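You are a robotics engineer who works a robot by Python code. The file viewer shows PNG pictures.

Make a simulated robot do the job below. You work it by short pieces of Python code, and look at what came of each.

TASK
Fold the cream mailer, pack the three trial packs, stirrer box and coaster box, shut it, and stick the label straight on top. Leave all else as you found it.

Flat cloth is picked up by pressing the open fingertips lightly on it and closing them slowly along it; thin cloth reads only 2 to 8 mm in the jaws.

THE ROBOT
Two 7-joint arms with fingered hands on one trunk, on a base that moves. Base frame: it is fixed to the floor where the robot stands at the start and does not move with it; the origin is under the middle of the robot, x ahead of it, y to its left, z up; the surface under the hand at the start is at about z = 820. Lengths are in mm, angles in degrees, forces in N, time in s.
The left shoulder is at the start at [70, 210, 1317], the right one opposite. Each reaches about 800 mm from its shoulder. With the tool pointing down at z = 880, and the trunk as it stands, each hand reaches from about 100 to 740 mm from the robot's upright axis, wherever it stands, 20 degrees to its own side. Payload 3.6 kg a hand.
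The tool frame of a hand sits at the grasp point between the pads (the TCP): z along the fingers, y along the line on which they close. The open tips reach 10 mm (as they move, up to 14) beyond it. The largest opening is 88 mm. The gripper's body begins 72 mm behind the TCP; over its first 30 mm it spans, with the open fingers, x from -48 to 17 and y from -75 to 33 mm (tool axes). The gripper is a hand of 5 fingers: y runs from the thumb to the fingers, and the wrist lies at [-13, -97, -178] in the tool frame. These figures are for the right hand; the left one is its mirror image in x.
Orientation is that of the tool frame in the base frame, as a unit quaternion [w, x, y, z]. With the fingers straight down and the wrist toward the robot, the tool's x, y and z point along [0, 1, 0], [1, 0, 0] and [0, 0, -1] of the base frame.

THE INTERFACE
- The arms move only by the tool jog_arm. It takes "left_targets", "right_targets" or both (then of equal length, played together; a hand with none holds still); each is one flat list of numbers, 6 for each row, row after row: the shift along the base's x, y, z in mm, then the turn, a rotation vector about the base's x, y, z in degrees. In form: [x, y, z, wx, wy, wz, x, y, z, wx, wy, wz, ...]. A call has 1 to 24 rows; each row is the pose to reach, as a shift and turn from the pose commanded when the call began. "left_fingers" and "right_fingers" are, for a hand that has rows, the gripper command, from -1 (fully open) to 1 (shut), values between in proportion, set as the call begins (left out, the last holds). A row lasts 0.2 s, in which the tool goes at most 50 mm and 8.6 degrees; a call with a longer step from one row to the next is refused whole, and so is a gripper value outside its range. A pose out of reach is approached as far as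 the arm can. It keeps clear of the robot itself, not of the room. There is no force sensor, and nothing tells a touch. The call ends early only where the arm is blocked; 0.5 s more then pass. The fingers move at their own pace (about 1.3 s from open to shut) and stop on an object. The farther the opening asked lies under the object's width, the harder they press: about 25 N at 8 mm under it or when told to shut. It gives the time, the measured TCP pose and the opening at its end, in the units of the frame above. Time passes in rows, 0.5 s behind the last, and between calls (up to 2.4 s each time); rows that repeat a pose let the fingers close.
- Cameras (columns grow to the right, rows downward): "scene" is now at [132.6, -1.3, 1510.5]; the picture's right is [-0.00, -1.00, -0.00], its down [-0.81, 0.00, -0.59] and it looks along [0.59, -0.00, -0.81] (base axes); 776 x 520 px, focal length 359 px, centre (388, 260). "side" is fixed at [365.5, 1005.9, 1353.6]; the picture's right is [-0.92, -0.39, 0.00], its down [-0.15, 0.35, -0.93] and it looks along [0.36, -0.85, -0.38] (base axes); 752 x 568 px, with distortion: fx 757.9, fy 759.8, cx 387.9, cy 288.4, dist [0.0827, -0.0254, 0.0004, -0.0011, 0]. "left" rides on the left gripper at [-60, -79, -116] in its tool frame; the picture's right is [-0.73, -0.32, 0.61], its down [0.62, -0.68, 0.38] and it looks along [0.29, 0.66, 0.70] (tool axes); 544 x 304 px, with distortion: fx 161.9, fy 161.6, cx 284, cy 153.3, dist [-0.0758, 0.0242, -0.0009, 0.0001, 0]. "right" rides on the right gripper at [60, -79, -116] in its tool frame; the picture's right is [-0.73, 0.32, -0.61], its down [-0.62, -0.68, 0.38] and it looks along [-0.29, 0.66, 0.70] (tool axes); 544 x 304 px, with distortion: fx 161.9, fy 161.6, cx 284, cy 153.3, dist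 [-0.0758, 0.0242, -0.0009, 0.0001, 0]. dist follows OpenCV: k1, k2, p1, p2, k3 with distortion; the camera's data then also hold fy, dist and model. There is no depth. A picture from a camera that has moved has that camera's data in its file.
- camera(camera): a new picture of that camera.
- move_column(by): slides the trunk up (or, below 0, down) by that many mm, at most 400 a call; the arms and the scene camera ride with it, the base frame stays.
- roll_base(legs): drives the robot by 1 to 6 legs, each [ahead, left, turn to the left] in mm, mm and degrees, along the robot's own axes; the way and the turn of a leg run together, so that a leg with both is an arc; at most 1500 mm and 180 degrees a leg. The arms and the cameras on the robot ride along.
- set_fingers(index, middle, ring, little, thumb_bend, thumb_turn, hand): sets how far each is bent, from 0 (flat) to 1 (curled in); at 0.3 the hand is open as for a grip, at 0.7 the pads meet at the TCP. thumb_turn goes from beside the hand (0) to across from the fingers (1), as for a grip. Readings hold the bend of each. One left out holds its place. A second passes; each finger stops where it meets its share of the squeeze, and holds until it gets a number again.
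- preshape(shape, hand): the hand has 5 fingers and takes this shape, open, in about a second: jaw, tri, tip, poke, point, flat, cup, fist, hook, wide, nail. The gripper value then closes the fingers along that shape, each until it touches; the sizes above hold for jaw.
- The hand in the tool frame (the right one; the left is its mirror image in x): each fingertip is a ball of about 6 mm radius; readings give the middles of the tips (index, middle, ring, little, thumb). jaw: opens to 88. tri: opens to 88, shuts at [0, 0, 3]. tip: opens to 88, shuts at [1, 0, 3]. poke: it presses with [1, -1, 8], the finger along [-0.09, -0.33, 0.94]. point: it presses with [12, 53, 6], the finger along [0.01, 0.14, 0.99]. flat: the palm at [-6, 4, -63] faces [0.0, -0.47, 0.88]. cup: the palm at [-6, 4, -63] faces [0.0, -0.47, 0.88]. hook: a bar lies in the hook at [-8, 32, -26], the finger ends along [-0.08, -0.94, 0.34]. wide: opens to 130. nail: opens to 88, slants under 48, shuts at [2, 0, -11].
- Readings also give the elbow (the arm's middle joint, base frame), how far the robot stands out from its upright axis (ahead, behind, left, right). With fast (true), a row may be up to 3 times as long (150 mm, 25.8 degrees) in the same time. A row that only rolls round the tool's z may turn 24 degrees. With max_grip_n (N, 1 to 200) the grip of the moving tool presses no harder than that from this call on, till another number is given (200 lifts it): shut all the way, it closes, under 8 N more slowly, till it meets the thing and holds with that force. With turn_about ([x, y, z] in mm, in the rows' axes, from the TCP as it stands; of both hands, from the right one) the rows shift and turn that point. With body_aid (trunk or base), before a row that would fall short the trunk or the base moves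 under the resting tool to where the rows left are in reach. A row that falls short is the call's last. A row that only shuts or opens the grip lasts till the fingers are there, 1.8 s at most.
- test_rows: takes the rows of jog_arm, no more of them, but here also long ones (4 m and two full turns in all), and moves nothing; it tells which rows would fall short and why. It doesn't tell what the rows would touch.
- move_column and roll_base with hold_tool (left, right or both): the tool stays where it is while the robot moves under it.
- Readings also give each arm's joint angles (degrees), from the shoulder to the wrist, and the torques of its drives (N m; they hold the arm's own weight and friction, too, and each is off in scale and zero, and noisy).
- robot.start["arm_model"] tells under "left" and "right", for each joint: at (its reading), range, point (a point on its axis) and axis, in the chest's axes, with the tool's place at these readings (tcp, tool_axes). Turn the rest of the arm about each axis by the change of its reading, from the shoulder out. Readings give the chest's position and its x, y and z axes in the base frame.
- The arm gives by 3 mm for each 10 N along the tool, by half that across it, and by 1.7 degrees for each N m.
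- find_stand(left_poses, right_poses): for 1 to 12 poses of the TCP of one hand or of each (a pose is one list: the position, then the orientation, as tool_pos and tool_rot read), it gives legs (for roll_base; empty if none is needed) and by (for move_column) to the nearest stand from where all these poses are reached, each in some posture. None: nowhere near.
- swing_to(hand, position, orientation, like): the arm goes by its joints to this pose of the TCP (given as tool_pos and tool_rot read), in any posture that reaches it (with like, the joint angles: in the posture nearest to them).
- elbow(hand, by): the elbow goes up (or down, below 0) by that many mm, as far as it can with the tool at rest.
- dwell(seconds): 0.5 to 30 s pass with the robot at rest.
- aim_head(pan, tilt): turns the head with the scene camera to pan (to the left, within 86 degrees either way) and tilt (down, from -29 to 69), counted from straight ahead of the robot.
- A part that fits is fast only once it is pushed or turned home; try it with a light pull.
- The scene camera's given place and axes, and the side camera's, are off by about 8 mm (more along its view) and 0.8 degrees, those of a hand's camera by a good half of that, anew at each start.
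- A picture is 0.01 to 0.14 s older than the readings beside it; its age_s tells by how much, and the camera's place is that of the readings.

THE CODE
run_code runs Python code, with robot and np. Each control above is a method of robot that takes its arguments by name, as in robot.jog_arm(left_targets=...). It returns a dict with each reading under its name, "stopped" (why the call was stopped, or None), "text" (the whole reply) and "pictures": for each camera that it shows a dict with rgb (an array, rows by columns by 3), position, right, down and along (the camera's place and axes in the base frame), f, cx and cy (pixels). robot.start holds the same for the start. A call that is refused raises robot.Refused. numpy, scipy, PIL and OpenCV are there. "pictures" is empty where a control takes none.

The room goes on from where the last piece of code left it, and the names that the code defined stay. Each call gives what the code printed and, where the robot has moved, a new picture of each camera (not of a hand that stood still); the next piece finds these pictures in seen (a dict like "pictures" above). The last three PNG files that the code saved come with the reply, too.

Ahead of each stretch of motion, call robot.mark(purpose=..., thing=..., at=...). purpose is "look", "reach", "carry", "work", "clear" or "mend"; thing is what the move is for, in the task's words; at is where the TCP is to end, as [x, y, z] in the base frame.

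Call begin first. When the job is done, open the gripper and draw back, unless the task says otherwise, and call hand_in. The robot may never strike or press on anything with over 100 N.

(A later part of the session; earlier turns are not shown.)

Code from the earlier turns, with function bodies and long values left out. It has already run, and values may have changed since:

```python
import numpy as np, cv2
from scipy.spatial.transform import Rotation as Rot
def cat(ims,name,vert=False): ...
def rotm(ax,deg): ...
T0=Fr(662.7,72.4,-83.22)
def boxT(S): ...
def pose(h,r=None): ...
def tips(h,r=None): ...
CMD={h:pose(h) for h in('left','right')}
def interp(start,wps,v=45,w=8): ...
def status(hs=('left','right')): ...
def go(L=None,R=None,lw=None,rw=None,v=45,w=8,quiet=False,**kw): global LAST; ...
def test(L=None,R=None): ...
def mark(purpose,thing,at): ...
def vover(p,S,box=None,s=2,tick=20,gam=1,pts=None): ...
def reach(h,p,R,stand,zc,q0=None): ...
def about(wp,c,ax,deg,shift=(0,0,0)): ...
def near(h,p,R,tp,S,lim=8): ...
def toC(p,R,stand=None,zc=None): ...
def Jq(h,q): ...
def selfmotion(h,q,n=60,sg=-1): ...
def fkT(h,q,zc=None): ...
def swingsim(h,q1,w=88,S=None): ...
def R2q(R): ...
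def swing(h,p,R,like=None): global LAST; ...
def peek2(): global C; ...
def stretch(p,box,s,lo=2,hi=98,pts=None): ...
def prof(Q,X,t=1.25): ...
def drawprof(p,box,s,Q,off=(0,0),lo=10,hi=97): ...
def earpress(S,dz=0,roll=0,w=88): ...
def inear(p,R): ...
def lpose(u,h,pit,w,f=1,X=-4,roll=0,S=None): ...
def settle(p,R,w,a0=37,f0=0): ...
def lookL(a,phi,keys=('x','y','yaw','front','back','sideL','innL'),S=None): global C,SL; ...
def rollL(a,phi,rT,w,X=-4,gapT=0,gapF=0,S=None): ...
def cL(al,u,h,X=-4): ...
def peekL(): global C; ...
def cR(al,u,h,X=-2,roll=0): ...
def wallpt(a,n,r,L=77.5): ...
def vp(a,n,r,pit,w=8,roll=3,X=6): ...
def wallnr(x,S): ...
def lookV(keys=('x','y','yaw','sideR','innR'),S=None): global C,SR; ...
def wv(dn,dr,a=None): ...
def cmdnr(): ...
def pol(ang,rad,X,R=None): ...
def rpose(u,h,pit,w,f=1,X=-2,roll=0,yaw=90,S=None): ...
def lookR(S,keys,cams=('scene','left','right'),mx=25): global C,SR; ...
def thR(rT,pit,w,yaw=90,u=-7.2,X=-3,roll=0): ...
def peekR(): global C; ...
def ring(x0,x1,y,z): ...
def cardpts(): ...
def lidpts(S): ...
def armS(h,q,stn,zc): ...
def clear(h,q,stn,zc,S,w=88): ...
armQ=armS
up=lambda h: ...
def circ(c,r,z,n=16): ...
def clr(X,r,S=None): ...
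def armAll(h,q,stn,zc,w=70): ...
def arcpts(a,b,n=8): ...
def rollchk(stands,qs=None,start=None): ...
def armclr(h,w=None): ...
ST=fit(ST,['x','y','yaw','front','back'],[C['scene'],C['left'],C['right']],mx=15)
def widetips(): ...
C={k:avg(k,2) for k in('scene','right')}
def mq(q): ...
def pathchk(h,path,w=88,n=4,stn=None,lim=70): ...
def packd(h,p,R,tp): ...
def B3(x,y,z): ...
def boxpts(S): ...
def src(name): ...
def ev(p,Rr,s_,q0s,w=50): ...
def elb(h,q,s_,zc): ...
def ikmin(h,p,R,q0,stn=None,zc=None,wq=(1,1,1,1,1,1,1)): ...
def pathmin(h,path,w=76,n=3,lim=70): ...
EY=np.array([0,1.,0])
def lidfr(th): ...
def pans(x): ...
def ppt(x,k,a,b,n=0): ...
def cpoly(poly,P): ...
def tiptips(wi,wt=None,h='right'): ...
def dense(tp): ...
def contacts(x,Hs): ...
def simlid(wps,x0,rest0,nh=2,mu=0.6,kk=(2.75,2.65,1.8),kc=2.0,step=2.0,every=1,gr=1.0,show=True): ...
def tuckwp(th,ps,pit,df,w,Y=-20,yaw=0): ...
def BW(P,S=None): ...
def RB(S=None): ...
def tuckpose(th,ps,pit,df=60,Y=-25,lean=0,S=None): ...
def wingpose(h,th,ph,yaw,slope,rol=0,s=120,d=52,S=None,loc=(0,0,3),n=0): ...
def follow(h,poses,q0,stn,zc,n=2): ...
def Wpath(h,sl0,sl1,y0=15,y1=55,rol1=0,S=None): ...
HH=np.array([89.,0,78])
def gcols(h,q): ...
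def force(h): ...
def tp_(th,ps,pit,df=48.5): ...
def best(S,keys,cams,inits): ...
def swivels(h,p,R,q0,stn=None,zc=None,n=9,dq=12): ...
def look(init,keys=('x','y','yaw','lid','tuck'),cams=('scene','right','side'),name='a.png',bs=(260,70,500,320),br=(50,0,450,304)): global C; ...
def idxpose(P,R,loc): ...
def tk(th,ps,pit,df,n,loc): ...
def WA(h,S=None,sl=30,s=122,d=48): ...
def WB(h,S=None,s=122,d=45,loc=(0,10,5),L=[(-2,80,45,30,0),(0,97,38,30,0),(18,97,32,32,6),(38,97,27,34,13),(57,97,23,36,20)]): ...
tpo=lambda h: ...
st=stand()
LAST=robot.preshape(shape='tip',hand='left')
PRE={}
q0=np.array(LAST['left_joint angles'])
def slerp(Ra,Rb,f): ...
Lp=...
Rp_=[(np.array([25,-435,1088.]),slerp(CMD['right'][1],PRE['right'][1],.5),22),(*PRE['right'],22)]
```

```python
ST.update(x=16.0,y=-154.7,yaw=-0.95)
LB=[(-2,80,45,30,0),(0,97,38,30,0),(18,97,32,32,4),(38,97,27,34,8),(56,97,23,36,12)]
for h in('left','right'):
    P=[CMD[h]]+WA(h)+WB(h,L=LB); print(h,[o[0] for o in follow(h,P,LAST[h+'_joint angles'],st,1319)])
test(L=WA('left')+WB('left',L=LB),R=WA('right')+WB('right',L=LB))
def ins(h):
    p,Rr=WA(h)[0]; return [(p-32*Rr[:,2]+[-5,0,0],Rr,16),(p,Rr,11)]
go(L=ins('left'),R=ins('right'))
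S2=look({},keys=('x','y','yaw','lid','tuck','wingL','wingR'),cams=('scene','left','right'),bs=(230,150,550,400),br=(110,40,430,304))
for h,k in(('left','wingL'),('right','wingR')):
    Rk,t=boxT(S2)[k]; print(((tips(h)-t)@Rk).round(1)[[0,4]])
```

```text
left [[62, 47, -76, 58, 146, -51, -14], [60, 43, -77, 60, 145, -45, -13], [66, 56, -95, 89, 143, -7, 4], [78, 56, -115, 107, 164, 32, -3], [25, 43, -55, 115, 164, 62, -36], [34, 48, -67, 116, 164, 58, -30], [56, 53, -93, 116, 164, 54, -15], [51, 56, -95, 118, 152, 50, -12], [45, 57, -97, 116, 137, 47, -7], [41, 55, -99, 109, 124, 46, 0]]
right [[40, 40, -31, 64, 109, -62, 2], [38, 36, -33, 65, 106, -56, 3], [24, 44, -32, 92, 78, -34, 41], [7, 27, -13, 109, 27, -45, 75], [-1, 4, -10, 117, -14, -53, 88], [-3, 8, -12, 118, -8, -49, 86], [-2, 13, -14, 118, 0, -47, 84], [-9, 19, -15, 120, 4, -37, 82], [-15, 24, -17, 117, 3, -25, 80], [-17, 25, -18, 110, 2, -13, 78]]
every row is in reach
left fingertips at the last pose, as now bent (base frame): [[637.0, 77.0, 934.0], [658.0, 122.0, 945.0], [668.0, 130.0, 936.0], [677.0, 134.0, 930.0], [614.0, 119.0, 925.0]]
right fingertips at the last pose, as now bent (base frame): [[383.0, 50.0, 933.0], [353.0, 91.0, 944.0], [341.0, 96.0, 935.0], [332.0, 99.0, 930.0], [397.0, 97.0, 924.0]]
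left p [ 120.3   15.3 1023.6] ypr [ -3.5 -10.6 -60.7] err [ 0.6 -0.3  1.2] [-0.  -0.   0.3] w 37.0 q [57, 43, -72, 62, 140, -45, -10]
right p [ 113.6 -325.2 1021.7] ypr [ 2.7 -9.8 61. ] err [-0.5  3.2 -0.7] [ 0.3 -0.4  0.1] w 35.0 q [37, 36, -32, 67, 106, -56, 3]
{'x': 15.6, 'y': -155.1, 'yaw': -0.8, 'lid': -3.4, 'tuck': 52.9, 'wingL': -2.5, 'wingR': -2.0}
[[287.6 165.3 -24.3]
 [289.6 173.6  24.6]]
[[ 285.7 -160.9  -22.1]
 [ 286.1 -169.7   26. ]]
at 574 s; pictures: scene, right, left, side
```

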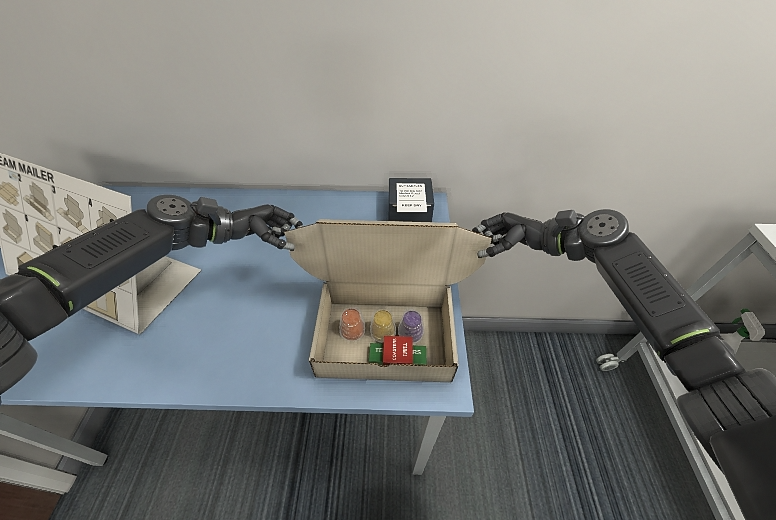

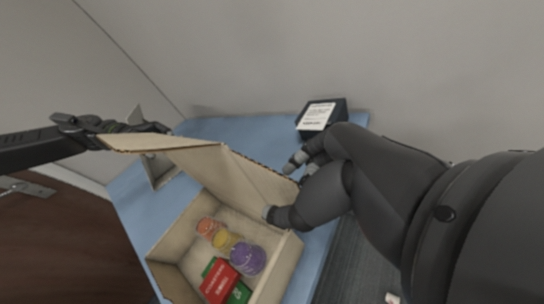

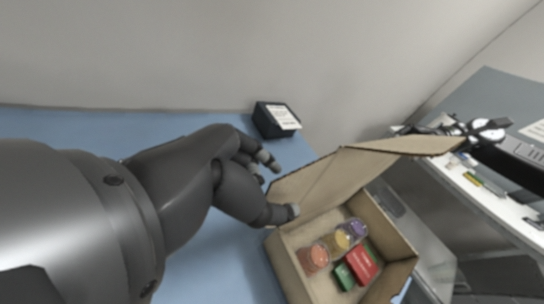

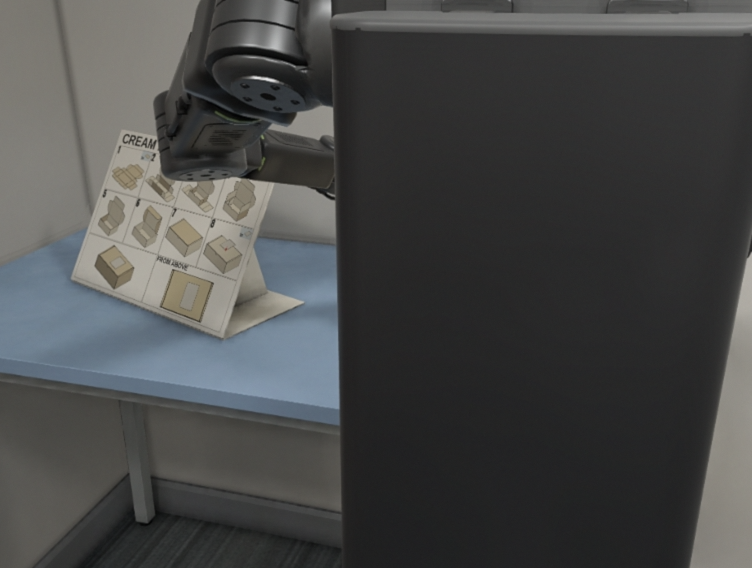

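```python
LAST=robot.elbow(hand='left',by=-72); status(['left'])
th0=-5.2
def crot(h,wp,deg,err):
    sg=1 if h=='left' else -1; c=BW(HH+sg*121.5*EY); ax=RB()@lidfr(th0)[0]
    p,Rr=about((wp[0]+err,wp[1]),c,ax,sg*deg); return p-err,Rr
ER={h:pose(h)[0]-CMD[h][0] for h in('left','right')}; G0={h:CMD[h] for h in ER}
print(crot('right',G0['right'],63,ER['right'])[0],WA('right')[-1][0])
mark('work','cream mailer lid wings',WA('right')[-1][0])
go(L=[G0['left']],R=[G0['right']],lw=0,rw=0,max_grip_n=9)
A_={h:[crot(h,G0[h],a,ER[h]) for a in(10,20,30,38)] for h in ER}
go(L=A_['left'],R=A_['right'],w=5); print(force('left')[0],force('right')[0])
S2=look(dict(wingL=38,wingR=38),keys=('x','y','yaw','lid','tuck','wingL','wingR'),cams=('scene','left','right'),bs=(230,150,550,400),br=(110,40,430,304))
for h,k in(('left','wingL'),('right','wingR')):
    Rk,t=boxT(S2)[k]; print(((tips(h)-t)@Rk).round(1)[[0,4]])
```

```text
left p [ 120.2   14.9 1023.7] ypr [ -3.4 -10.8 -60.7] err [ 0.4 -0.7  1.3] [-0.   0.1  0.2] w 37.0 q [39, 31, -28, 62, 100, -62, 2]
[  72.03 -302.   1026.29] [  62.14 -300.41 1024.49]
left p [ 119.7   15.1 1022.3] ypr [ -3.4 -10.8 -60.7] err [-0.1 -0.6 -0.1] [-0.   0.1  0.2] w 0.9 q [39, 31, -28, 62, 100, -62, 2]
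right p [ 114.1 -325.5 1021.8] ypr [ 2.6 -9.7 60.8] err [-0.   2.8 -0.6] [ 0.2 -0.4 -0. ] w 0.0 q [37, 36, -32, 67, 106, -56, 3]
left p [  90.    11.  1026.4] ypr [ 33.2  -9.  -57.2] err [1.2 4.8 1.2] [0.2 0.2 0.4] w 0.1 q [14, 36, -22, 105, 36, -41, 77]
right p [  85.4 -319.3 1026.7] ypr [-34.5  -8.8  57.2] err [ 0.4 -1.3  1.6] [-0.2  0.1 -0. ] w 0.0 q [15, 42, -27, 107, 30, -38, 88]
[  0.5 -12.4  -2.2] [-1.3  9.9  0.7]
{'x': 11.2, 'y': -151.1, 'yaw': -1.5, 'lid': 0.3, 'tuck': 48.4, 'wingL': 14.0, 'wingR': 11.8}
[[289.8 164.6   0.3]
 [289.  167.    9.9]]
[[ 290.8 -164.9   -1.6]
 [ 289.5 -165.3   10. ]]
at 580 s; pictures: scene, right, left, side
```

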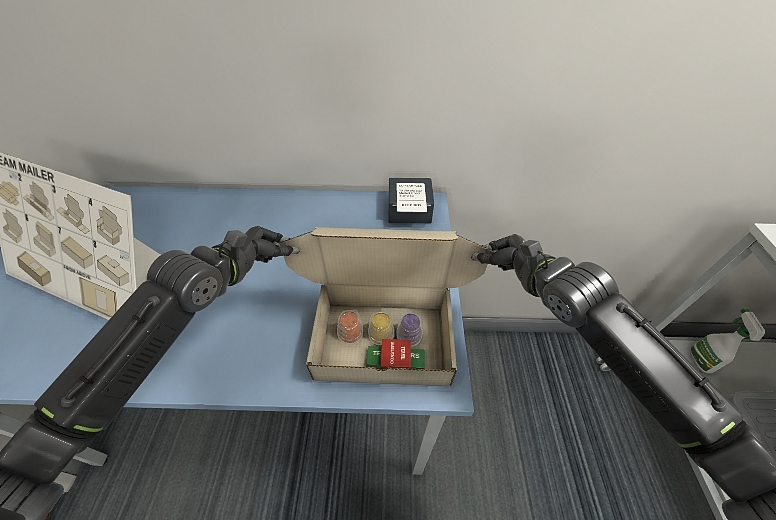

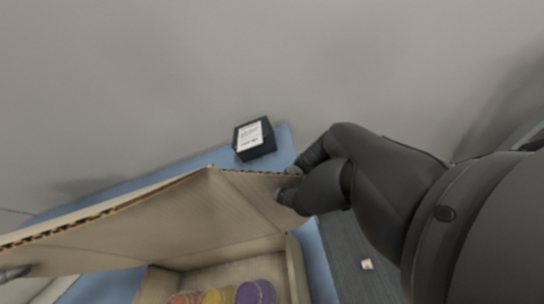

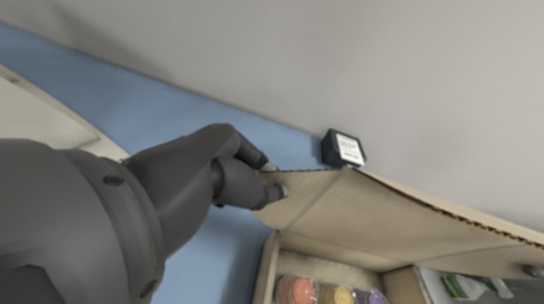

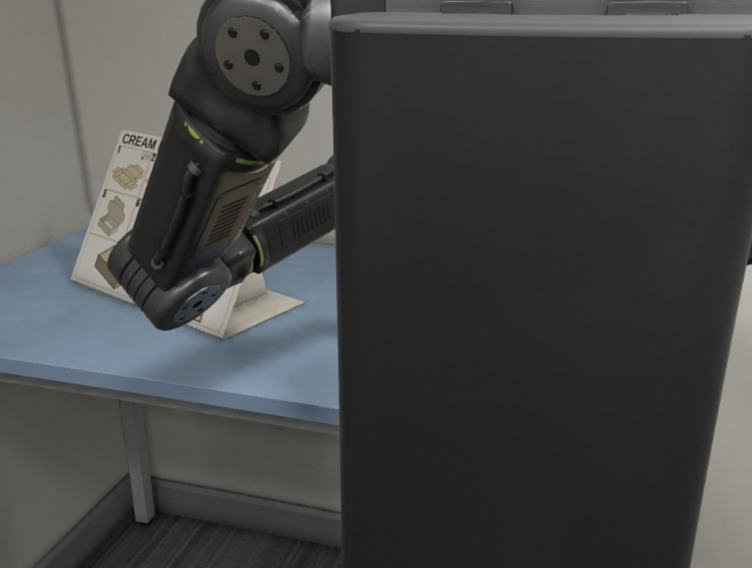

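```python
def crot2(h,deg,yawdeg):
    p,_=crot(h,G0[h],deg,ER[h]); _,Rr=crot(h,G0[h],yawdeg,ER[h]); return p,Rr
A_={h:[crot2(h,a,b) for a,b in((48,46),(58,54),(68,62))] for h in ER}
go(L=A_['left'],R=A_['right'],w=4,v=5); print(force('left')[0],force('right')[0])
S2=look(dict(x=12,y=-152,yaw=-1.4,wingL=58,wingR=58),keys=('x','y','yaw','lid','tuck','wingL','wingR'),cams=('scene','left','right'),bs=(230,150,550,400),br=(110,40,430,304))
for h,k in(('left','wingL'),('right','wingR')):
    Rk,t=boxT(S2)[k]; print(((tips(h)-t)@Rk).round(1)[[0,4]])
```

```text
left p [  72.8   -9.3 1028.1] ypr [ 54.4  -6.  -56.1] err [0.2 4.5 1.4] [-0.1 -0.2  0.2] w 0.1 q [5, 14, -18, 116, -8, -58, 97]
right p [  70.5 -299.9 1028. ] ypr [-56.4  -5.6  56.1] err [ 0.1 -1.7  1.6] [-0.1 -0.4 -0.7] w 0.0 q [6, 19, -22, 117, -12, -61, 106]
[-1.1 -8.  -1.2] [-2.7  8.4  0.7]
{'x': 10.6, 'y': -170.7, 'yaw': 2.9, 'lid': -3.8, 'tuck': 54.4, 'wingL': 30.8, 'wingR': 75.6}
[[290.9 166.5  -0.4]
 [288.3 167.    9.8]]
[[ 287.7 -163.    -3.4]
 [ 288.4 -170.3    8.3]]
at 582 s; pictures: scene, right, left, side
```

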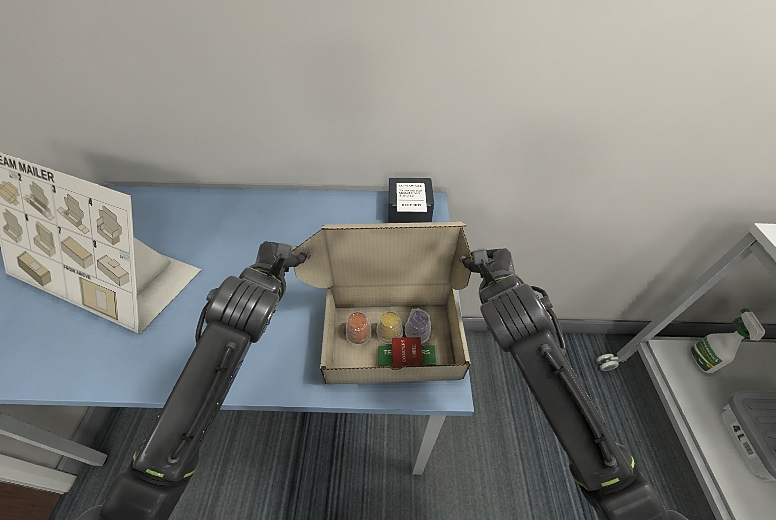

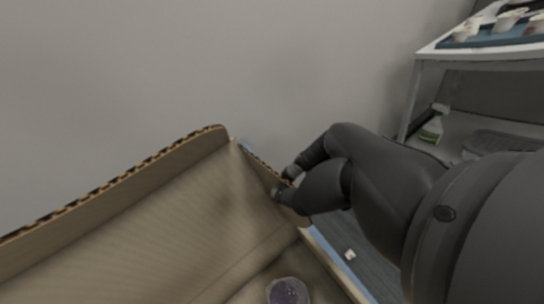

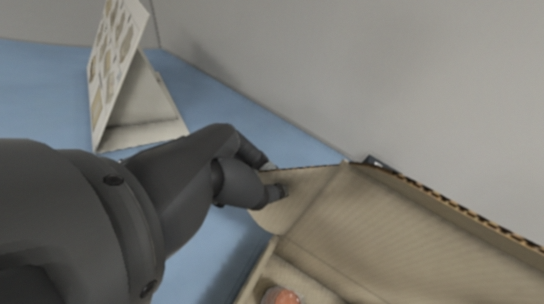

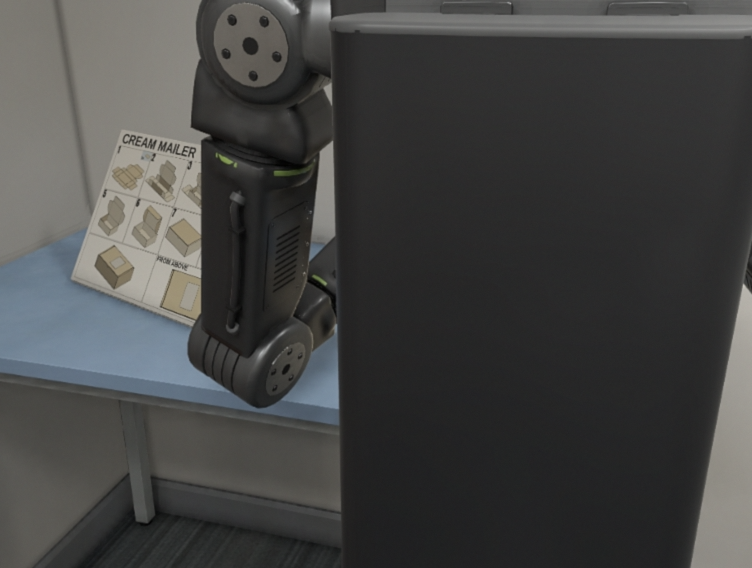

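```python
ST.update(x=10.6,y=-170.7,yaw=2.9,lid=-3.8); th0=-5.3
def relyaw(h,S=None):
    y=RB(S).T@pose(h)[1][:,1]; return np.degrees(np.arctan2(y[1],y[0]))*(1 if h=='left' else -1)
print(relyaw('left'),relyaw('right'))
G0={h:CMD[h] for h in ER}; ER={h:pose(h)[0]-CMD[h][0] for h in ER}
AL=[]
for a,b,e in((14,3,0.7),(28,7,1.4),(42,11,2)):
    p,Rr=crot2('left',a,b); AL.append((p+[0,e,0],Rr))
print([a[0].round() for a in AL])
go(L=AL,w=4,v=5); status(['right']); print(force('left')[0],force('right')[0])
S2=look(dict(wingL=70,wingR=76),keys=('x','y','yaw','lid','tuck','wingL','wingR'),cams=('scene','left','right'),bs=(230,150,550,400),br=(110,40,430,304))
for h,k in(('left','wingL'),('right','wingR')):
    Rk,t=boxT(S2)[k]; print(((tips(h)-t)@Rk).round(1)[[0,4]],relyaw(h,S2).round())
```

```text
46.47817814092267 54.624867382628665
[array([  65.,  -22., 1027.]), array([  60.,  -32., 1028.]), array([  58.,  -42., 1028.])]
left p [  56.6  -40.  1030.9] ypr [ 64.3  -4.4 -55.5] err [-1.   2.4  2.7] [ 0.1 -0.2  0.6] w 0.1 q [6, 9, -27, 116, -29, -69, 111]
right p [  70.6 -299.6 1028. ] ypr [-56.2  -5.5  56.2] err [ 0.3 -1.4  1.6] [-0.1 -0.4 -0.6] w 0.0 q [6, 19, -22, 117, -12, -61, 106]
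[ 0.3 -8.3 -1. ] [-1.5  7.1 -0.6]
{'x': 10.9, 'y': -168.6, 'yaw': 2.1, 'lid': -4.3, 'tuck': 53.4, 'wingL': 78.8, 'wingR': 74.8}
[[290.5 166.1  -0.2]
 [291.5 172.9   9.8]] 59.0
[[ 287.6 -163.1   -4. ]
 [ 287.5 -171.5    6.9]] 54.0
at 584 s; pictures: scene, left, side
```

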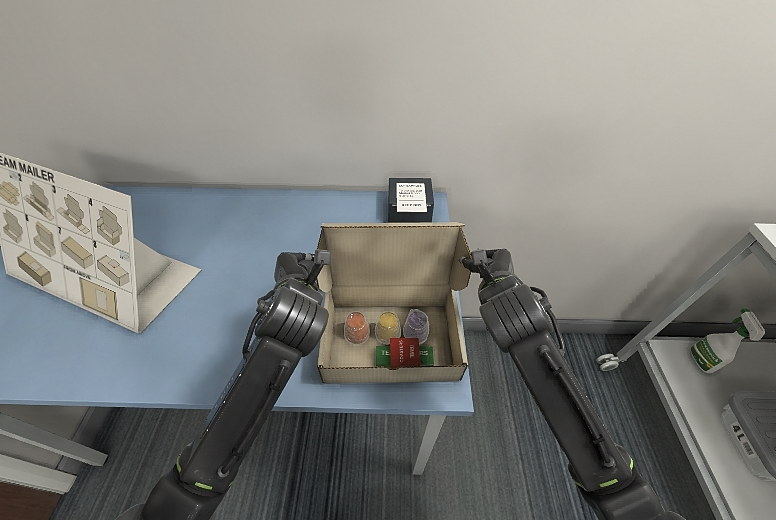

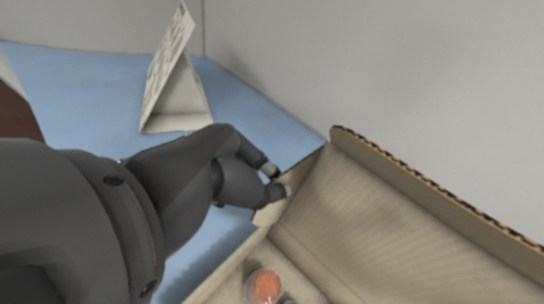

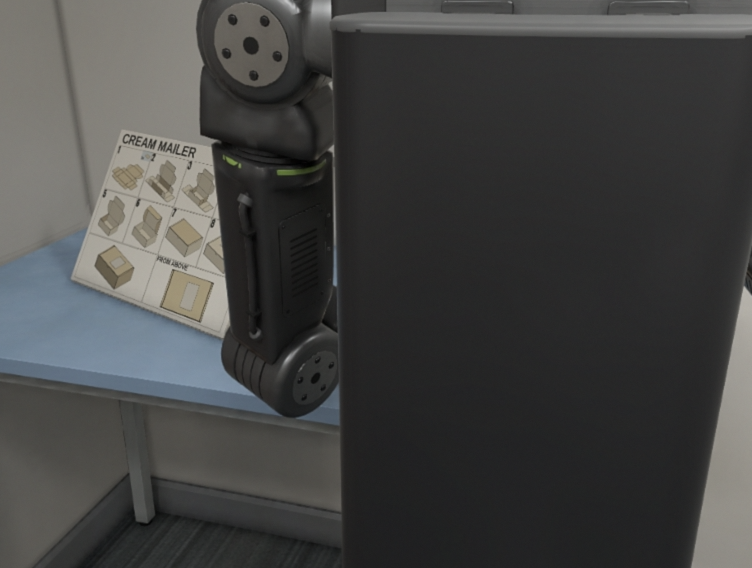

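```python
ST.update(x=10.9,y=-168.6,yaw=2.1,lid=-4.3,wingL=78,wingR=75)
LAST=robot.set_fingers(hand='left',thumb_bend=0.42); LAST=robot.set_fingers(hand='right',thumb_bend=0.42); status(); print(force('left')[0],force('right')[0])
KS=('x','y','yaw','lid','tuck','wingL','wingR'); LK=dict(keys=KS,cams=('scene','left','right'),bs=(250,160,530,400),br=(110,40,430,304))
def wrep(S):
    for h,k in(('left','wingL'),('right','wingR')):
        Rk,t=boxT(S)[k]; a=((tips(h)-t)@Rk)[[0,4]]; a[:,0]-=165; a[:,1]=abs(a[:,1])-121.5; print(h,a.round(1).tolist(),'yaw',relyaw(h,S).round(),LAST[h+'_fingertips'][0],LAST[h+'_fingertips'][4])
S2=look({},**LK); wrep(S2)
```

```text
left p [  57.5  -43.  1029.4] ypr [ 64.6  -5.  -55.3] err [-0.1 -0.6  1.2] [-0.2  0.1  0.3] w 32.5 q [6, 9, -27, 116, -28, -69, 110]
right p [  70.8 -296.7 1026.6] ypr [-55.9  -5.8  56. ] err [0.4 1.5 0.2] [-0.1 -0.2 -0. ] w 27.7 q [6, 19, -22, 116, -11, -61, 105]
[-0.2 -2.5 -2.2] [-1.   1.4 -1.5]
{'x': 9.7, 'y': -159.7, 'yaw': 1.6, 'lid': -3.9, 'tuck': 53.7, 'wingL': 91.8, 'wingR': 65.3}
left [[123.0, 38.3, -3.7], [121.2, 68.4, 32.8]] yaw 59.0 [-0.3, 13.4, 6.1] [3.9, -33.5, 2.4]
right [[121.9, 39.9, -4.2], [116.7, 55.2, 36.6]] yaw 53.0 [1.1, 8.2, 5.4] [-6.3, -35.0, 2.8]
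at 587 s; pictures: scene, right, left, side
```

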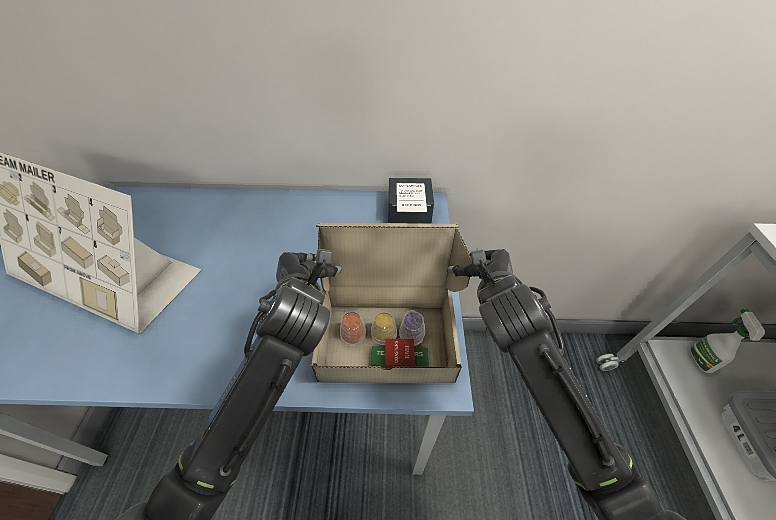

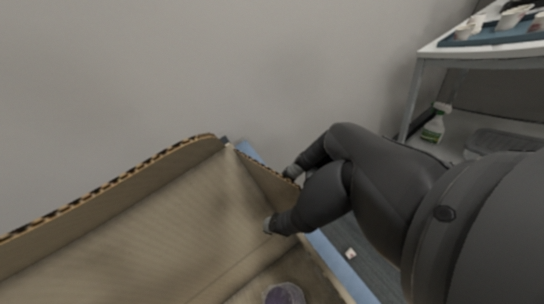

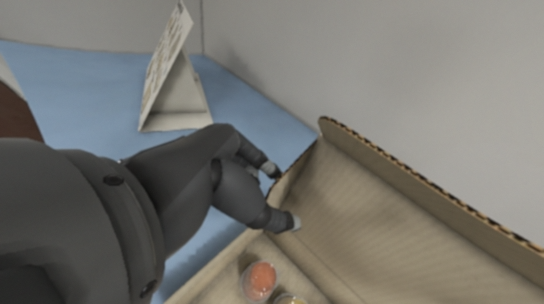

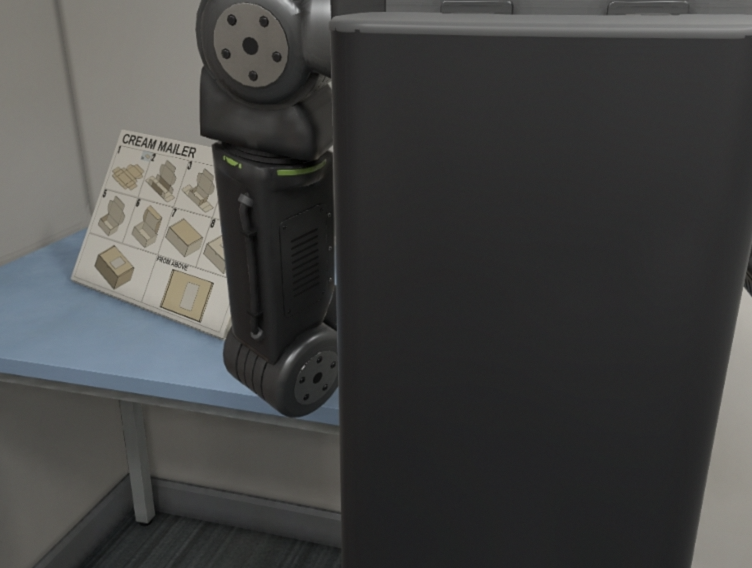

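```python
ST.update(x=9.7,y=-159.7,yaw=1.6,lid=-3.9,wingL=92,wingR=65)
def wp2(h,th,ph,yaw,sl,rol,s,d,loc,n=-4.2):
    p,Rr=wingpose(h,th,ph,yaw,sl,rol=rol,s=s,d=d,loc=loc,n=n); return p,Rr
print(wp2('left',-5.4,92,59,30,-5.3,123,38.3,(-.3,13.4,6.1),-3.7)[0],pose('left')[0]); print(wp2('right',-5.4,65.3,53,30,-5.3,122,39.9,(1.1,8.2,5.4))[0],pose('right')[0])
Lw=[wp2('left',-5,95,50,30,-4,123,37,(-.3,13.4,6.1)),wp2('left',-3,99,40,30,-2,123,35,(-.3,13.4,6))]
Rw=[wp2('right',-5,82,47,30,-4,122,37,(1.1,9.2,5.4)),wp2('right',-3,99,40,30,-2,122,34,(1.1,9.8,5.4))]
Lw=[(p-[0,0,1.0],Rr) for p,Rr in Lw]
go(L=Lw,R=Rw,v=4,w=3.4); print(force('left')[0],force('right')[0])
S2=look(dict(wingL=97,wingR=97,lid=-1.5),**LK); wrep(S2)
```

```text
[  57.55  -43.15 1029.41] [  57.53  -42.99 1029.4 ]
[  70.78 -296.63 1026.79] [  70.76 -296.73 1026.6 ]
left p [  53.6  -41.1 1026.4] ypr [ 44.   -2.7 -58.8] err [0.5 1.7 0. ] [ 0.  -0.2  0.1] w 35.0 q [5, 23, -26, 118, -7, -53, 104]
right p [  64.  -275.2 1025.3] ypr [-41.1  -2.7  58.7] err [0.6 1.1 0. ] [-0.1 -0.1 -0.4] w 35.2 q [6, 26, -25, 116, -1, -49, 101]
[ 0.6 -2.7 -2.7] [-1.3  2.1 -2.3]
{'x': 12.5, 'y': -159.4, 'yaw': 1.1, 'lid': -1.8, 'tuck': 51.6, 'wingL': 96.8, 'wingR': 98.1}
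left [[120.4, 37.1, -7.8], [118.9, 80.6, 16.5]] yaw 41.0 [1.5, 16.2, 5.6] [3.9, -33.5, 2.4]
right [[121.0, 33.2, -4.3], [115.9, 79.4, 17.2]] yaw 40.0 [0.3, 13.1, 5.9] [-6.2, -37.6, 2.6]
at 589 s; pictures: scene, right, left, side
```

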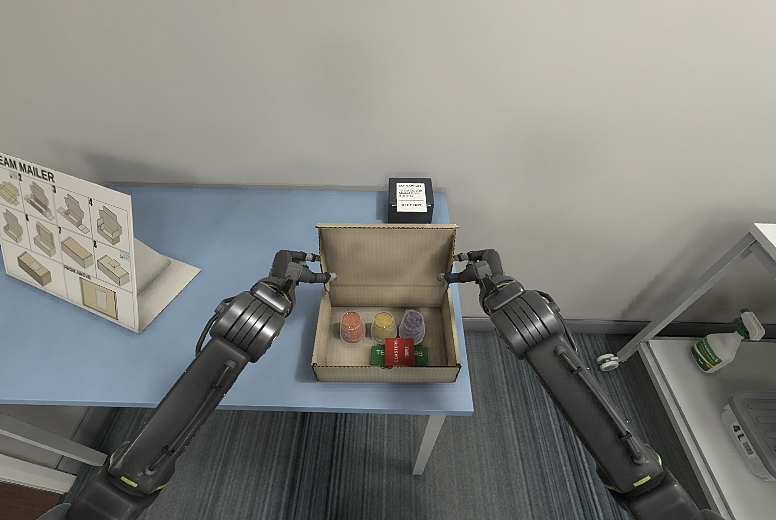

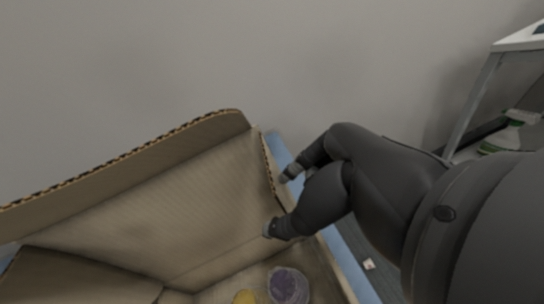

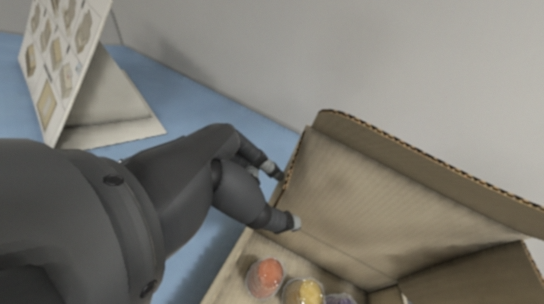

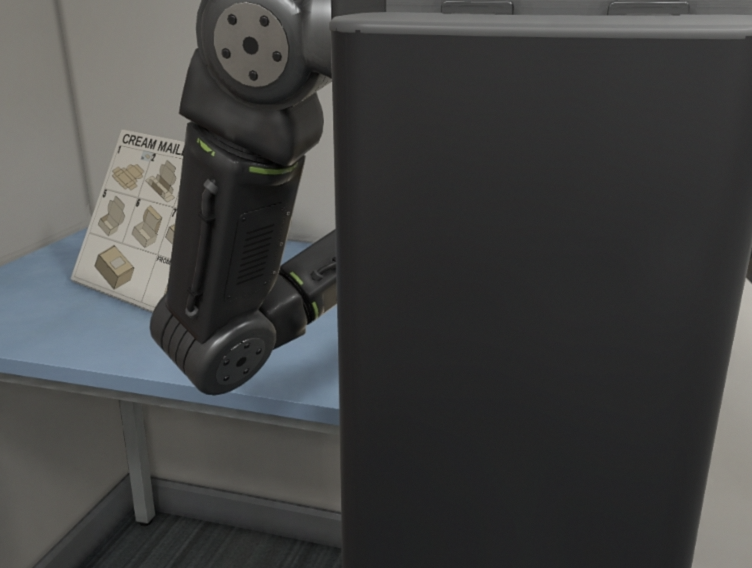

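```python
ST.update(x=11.8,y=-159.5,yaw=1.2,lid=-1.8,wingL=97,wingR=98)
mark('work','cream mailer lid',BW([-35,-125,110]))
# rigid swing of both index contacts about the lid hinge, from the present commands
LOC={h:np.array(LAST[h+'_fingertips'][0]) for h in ER}; TIP0={h:CMD[h][0]+CMD[h][1]@LOC[h] for h in ER}; thA=-3.3
def lidsw(h,th,yaw,sl,rol,dr=0,dy=0):
    c=BW(HH); ax=RB()@EY; v=TIP0[h]-c; vr=v-ax*(v@ax); v=v+vr/np.linalg.norm(vr)*dr+ax*dy*(-1 if h=='left' else 1)
    tip=c+rotm(ax,-(th-thA))@v; Rr=wingpose(h,th,97,yaw,sl,rol=rol)[1]; return tip-Rr@LOC[h],Rr
seq=[(3,39,30,0,-1.2,0.3),(10,37,31,2,-2,0.6),(18,35,32,4,-2,0.8),(26,33,33,6,-2,1)]
go(L=[lidsw('left',*a) for a in seq],R=[lidsw('right',*a) for a in seq],v=9,w=4); print(force('left')[0],force('right')[0])
S2=look(dict(lid=25),**LK); wrep(S2)
```

```text
left p [ -3.2 -43.6 991. ] ypr [ 26.    9.8 -60. ] err [-0.5 -0.5 -1.4] [-0.1  0.1  0.1] w 36.8 q [-8, 28, -26, 120, -15, -36, 105]
right p [   8.7 -275.   993.3] ypr [-23.5  10.1  60. ] err [ 1.2  3.  -0.1] [ 0.1 -0.1 -0.3] w 35.4 q [-7, 30, -23, 118, -8, -33, 100]
[ 3.  -1.6 -2.5] [ 0.8 -0.5 -1.4]
{'x': 9.4, 'y': -158.5, 'yaw': 1.2, 'lid': 30.2, 'tuck': 25.2, 'wingL': 96.9, 'wingR': 86.3}
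left [[118.4, 30.0, -1.7], [135.0, 74.9, 16.6]] yaw 33.0 [0.5, 15.6, 6.1] [4.2, -35.3, 2.4]
right [[118.5, 24.1, 3.7], [132.8, 66.2, 29.1]] yaw 33.0 [0.3, 13.1, 5.9] [-6.2, -37.6, 2.6]
at 591 s; pictures: scene, right, left, side
```

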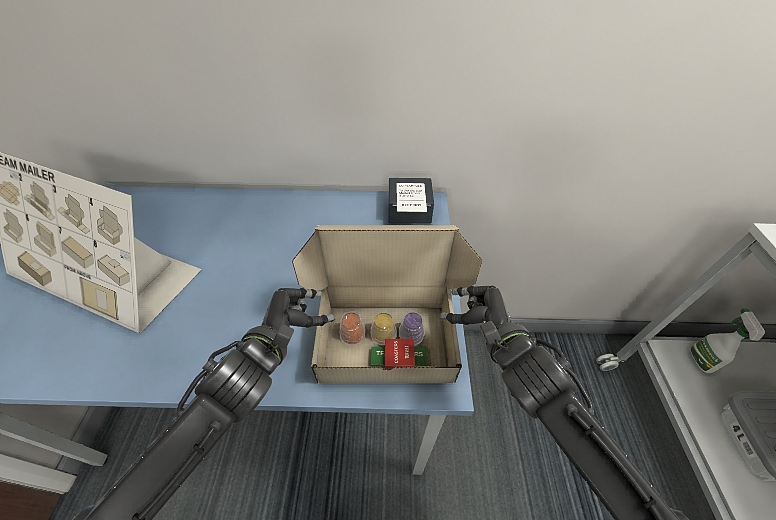

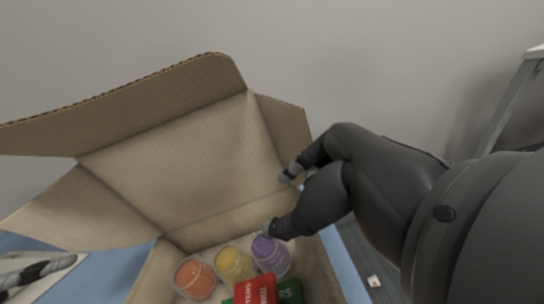

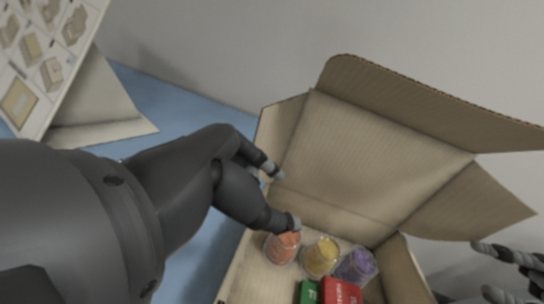

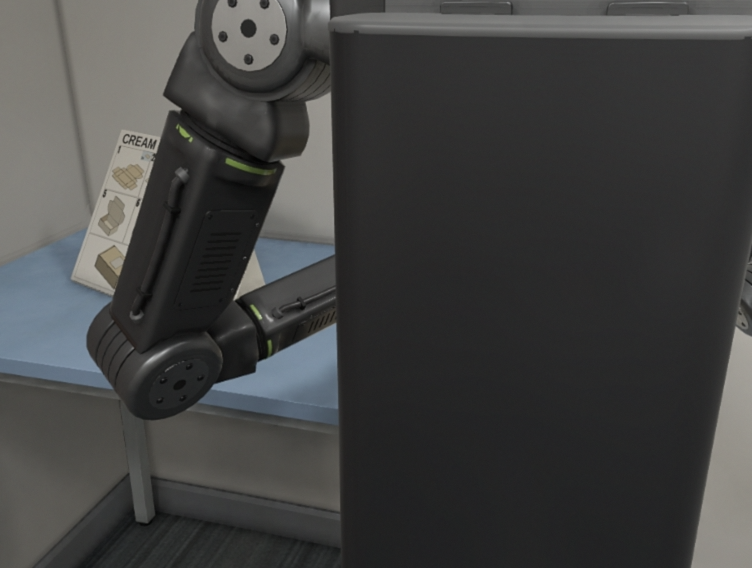

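```python
S2=look(dict(x=9.5,y=-158.5,lid=-2,wingL=58,wingR=58,tuck=53),**LK); print(force('left')[0],force('right')[0])
```

```text
{'x': 9.4, 'y': -158.1, 'yaw': 1.2, 'lid': -1.4, 'tuck': 51.9, 'wingL': 54.4, 'wingR': 48.7}
[ 3.  -1.6 -2.5] [ 0.8 -0.5 -1.4]
at 591 s; pictures: none, as the robot has not moved
```

View a.png

```text
The path a.png is not an absolute path, it should start with `/`. Maybe you meant /a.png?
```

```python
ST.update({k:S2[k] for k in KS})
cat([vover(C['left'],S2,(200,40,544,304),2.4,gam=.6),vover(C['right'],S2,(0,40,344,304),2.4,gam=.6)],'b.png'); vover(C['scene'],S2,(270,200,510,400),4).save('c.png')
```

```text
at 591 s; pictures: b.png, c.png
```

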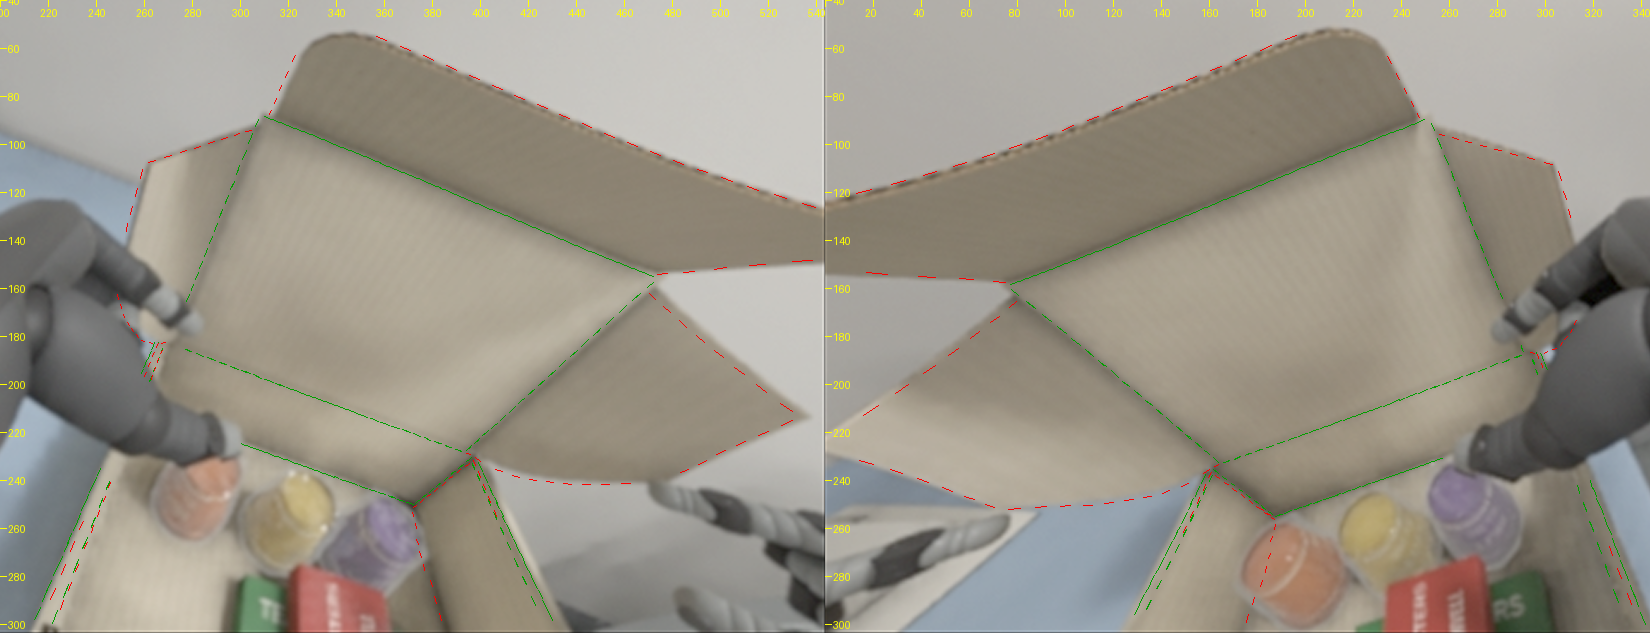

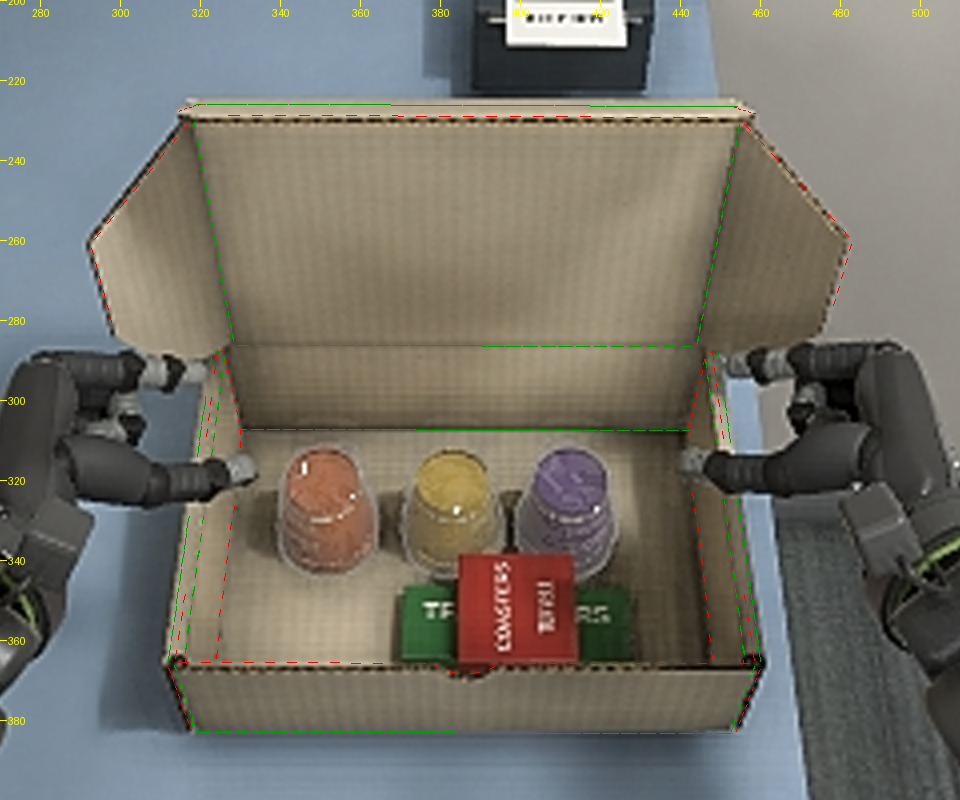

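```python
ST.update(x=9.4,y=-158.1,yaw=1.2,lid=-1.4,tuck=52,wingL=54.4,wingR=48.7)
WO=42; TL=lambda h: tiptips(WO,h=h)
def hp(h,th,ph,s=124,d=46,n=-5.5,yaw=-20,sl=28,rol=None,S=None):
    return wingpose(h,th,ph,yaw,sl,rol=th if rol is None else rol,s=s,d=d,n=n,loc=TL(h)[4],S=S)
SEQ=[(-3,50,126),(-3,75,126),(-3,90,126),(-2,98,125),(10,98,122),(25,98,118),(42,98,117),(57,98,117)]
for th,ph,s in SEQ:
    p,Rr=hp('right',th,ph,s); Sx=dict(ST,lid=th+1.5,wingR=ph,wingL=ph); Rk,t=boxT(Sx)['lid']
    print(th,ph,p.round(),near('right',p,Rr,TL('right'),Sx,14),((p+Rr@TL('right')[0]-t)@Rk).round(1))
def appr2(h):
    sg=1 if h=='left' else -1; p0,Ra=CMD[h]; p,Rr=hp(h,-3,ST['wingL' if h=='left' else 'wingR'],126,n=-14)
    return [(p0+[0,sg*45,12],slerp(Ra,Rr,.35),25),(p+[-50,sg*42,0],slerp(Ra,Rr,.75),25),(p+[0,sg*32,0],Rr,20),(p,Rr,12)]
for h in('left','right'):
    A=appr2(h); rows=interp(CMD[h],A,25,8)
    print(h,[near(h,p,Rr,TL(h),ST,12) for p,Rr in rows])
    print([o[0] for o in follow(h,[CMD[h]]+[a[:2] for a in A]+[hp(h,*a) for a in SEQ],LAST[h+'_joint angles'],st,1319)])
```

```text
-3 50 [ 103. -304. 1027.] ['wingR:thumb--3'] [ 291.  -136.6  -19.5]
-3 75 [  92. -288. 1028.] ['lid:index-1', 'wingR:thumb--3'] [ 291.  -120.1   -8.2]
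-3 90 [  88. -276. 1028.] ['lid:index--2', 'wingR:thumb--3'] [ 291.  -108.4   -5.2]
-2 98 [  86. -270. 1026.] ['lid:index--3', 'wingR:thumb--3'] [ 290.  -101.9   -4.9]
10 98 [  60. -271. 1018.] ['lid:index--3', 'wingR:thumb--3'] [ 287.  -101.9   -4.9]
25 98 [  33. -271.  999.] ['lid:index--3', 'wingR:thumb--3'] [ 283.  -101.9   -4.9]
42 98 [   7. -272.  974.] ['lid:index--3', 'wingR:thumb--3'] [ 282.  -101.9   -4.9]
57 98 [  -9. -272.  947.] ['lid:index--3', 'wingR:thumb--3'] [ 282.  -101.9   -4.9]
left [[], ['wingL:index+12'], [], ['wingL:index-5'], [], [], [], [], [], [], [], ['wingL:thumb-6']]
[[-7, 28, -26, 120, -14, -36, 105], [8, 57, -39, 115, 15, -16, 105], [18, 45, -22, 89, 103, -47, 9], [39, 33, -27, 59, 107, -68, -6], [38, 31, -29, 63, 105, -65, -3], [38, 31, -29, 64, 105, -64, -2], [35, 31, -30, 70, 103, -61, 1], [35, 31, -30, 71, 102, -60, 3], [34, 31, -30, 73, 102, -58, 3], [25, 32, -26, 82, 102, -52, -8], [14, 31, -19, 88, 105, -48, -28], [4, 24, -11, 88, 111, -50, -56], [1, 17, -5, 82, 117, -58, -82]]
right [[], ['wingR:index+12'], [], ['wingR:index-3'], [], [], [], [], [], [], [], ['wingR:thumb-6']]
[[-6, 30, -23, 118, -7, -33, 100], [13, 60, -43, 111, 23, -11, 100], [21, 42, -21, 84, 103, -52, 6], [43, 30, -26, 50, 106, -73, -11], [42, 28, -27, 55, 104, -69, -7], [40, 29, -28, 59, 104, -68, -5], [37, 30, -28, 65, 103, -65, -2], [36, 29, -29, 67, 102, -64, 0], [35, 29, -29, 69, 102, -63, 0], [26, 31, -24, 79, 102, -57, -11], [15, 29, -17, 85, 106, -52, -30], [6, 23, -10, 85, 111, -55, -56], [3, 17, -4, 79, 117, -62, -81]]
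at 591 s; pictures: none, as the robot has not moved
```

```python
def appr2(h):
    sg=1 if h=='left' else -1; p0,Ra=CMD[h]; p,Rr=hp(h,-3,ST['wingL' if h=='left' else 'wingR'],126,n=-14)
    return [(p0+[-3,sg*55,12],slerp(Ra,Rr,.35),25),(p+[-55,sg*52,0],slerp(Ra,Rr,.75),25),(p+[-6,sg*38,0],Rr,20),(p,Rr,14)]
for h in('left','right'): print([near(h,p,Rr,TL(h),ST,12) for p,Rr in interp(CMD[h],appr2(h),25,8)])
mark('mend','cream mailer lid wings',hp('right',-3,50,126)[0])
go(L=appr2('left'),R=appr2('right'),lw=WO,rw=WO,max_grip_n=200); print(armclr('left'))
S2=look({},**LK); wrep(S2)
```

```text
[[], [], [], [], [], [], [], [], [], [], [], ['wingL:thumb-6']]
[[], [], [], [], [], [], [], [], [], [], [], ['wingR:thumb-6']]
left p [  98.6   -4.  1026.2] ypr [-12.9  -6.8 -63. ] err [-0.7 -0.4 -0.6] [-0.   0.3 -0.1] w 42.9 q [84, 40, -126, 64, 20, 44, 134]
right p [ 110.7 -309.7 1026. ] ypr [15.6 -6.2 62.6] err [ 1.   1.6 -0.6] [-0.2 -0.1 -0.1] w 42.0 q [82, 38, -125, 58, 18, 50, 136]
{'box': 15}
{'x': 8.2, 'y': -157.9, 'yaw': 1.2, 'lid': -1.0, 'tuck': 50.6, 'wingL': 53.6, 'wingR': 50.6}
left [[124.8, -7.6, -29.3], [126.1, 45.5, -14.1]] yaw -20.0 [0.4, 26.9, 2.9] [0.0, -28.3, 2.3]
right [[124.7, -9.4, -34.4], [125.9, 42.3, -16.0]] yaw -20.0 [-0.4, 27.0, 3.4] [0.3, -27.9, 3.2]
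at 595 s; pictures: scene, right, left, side
```

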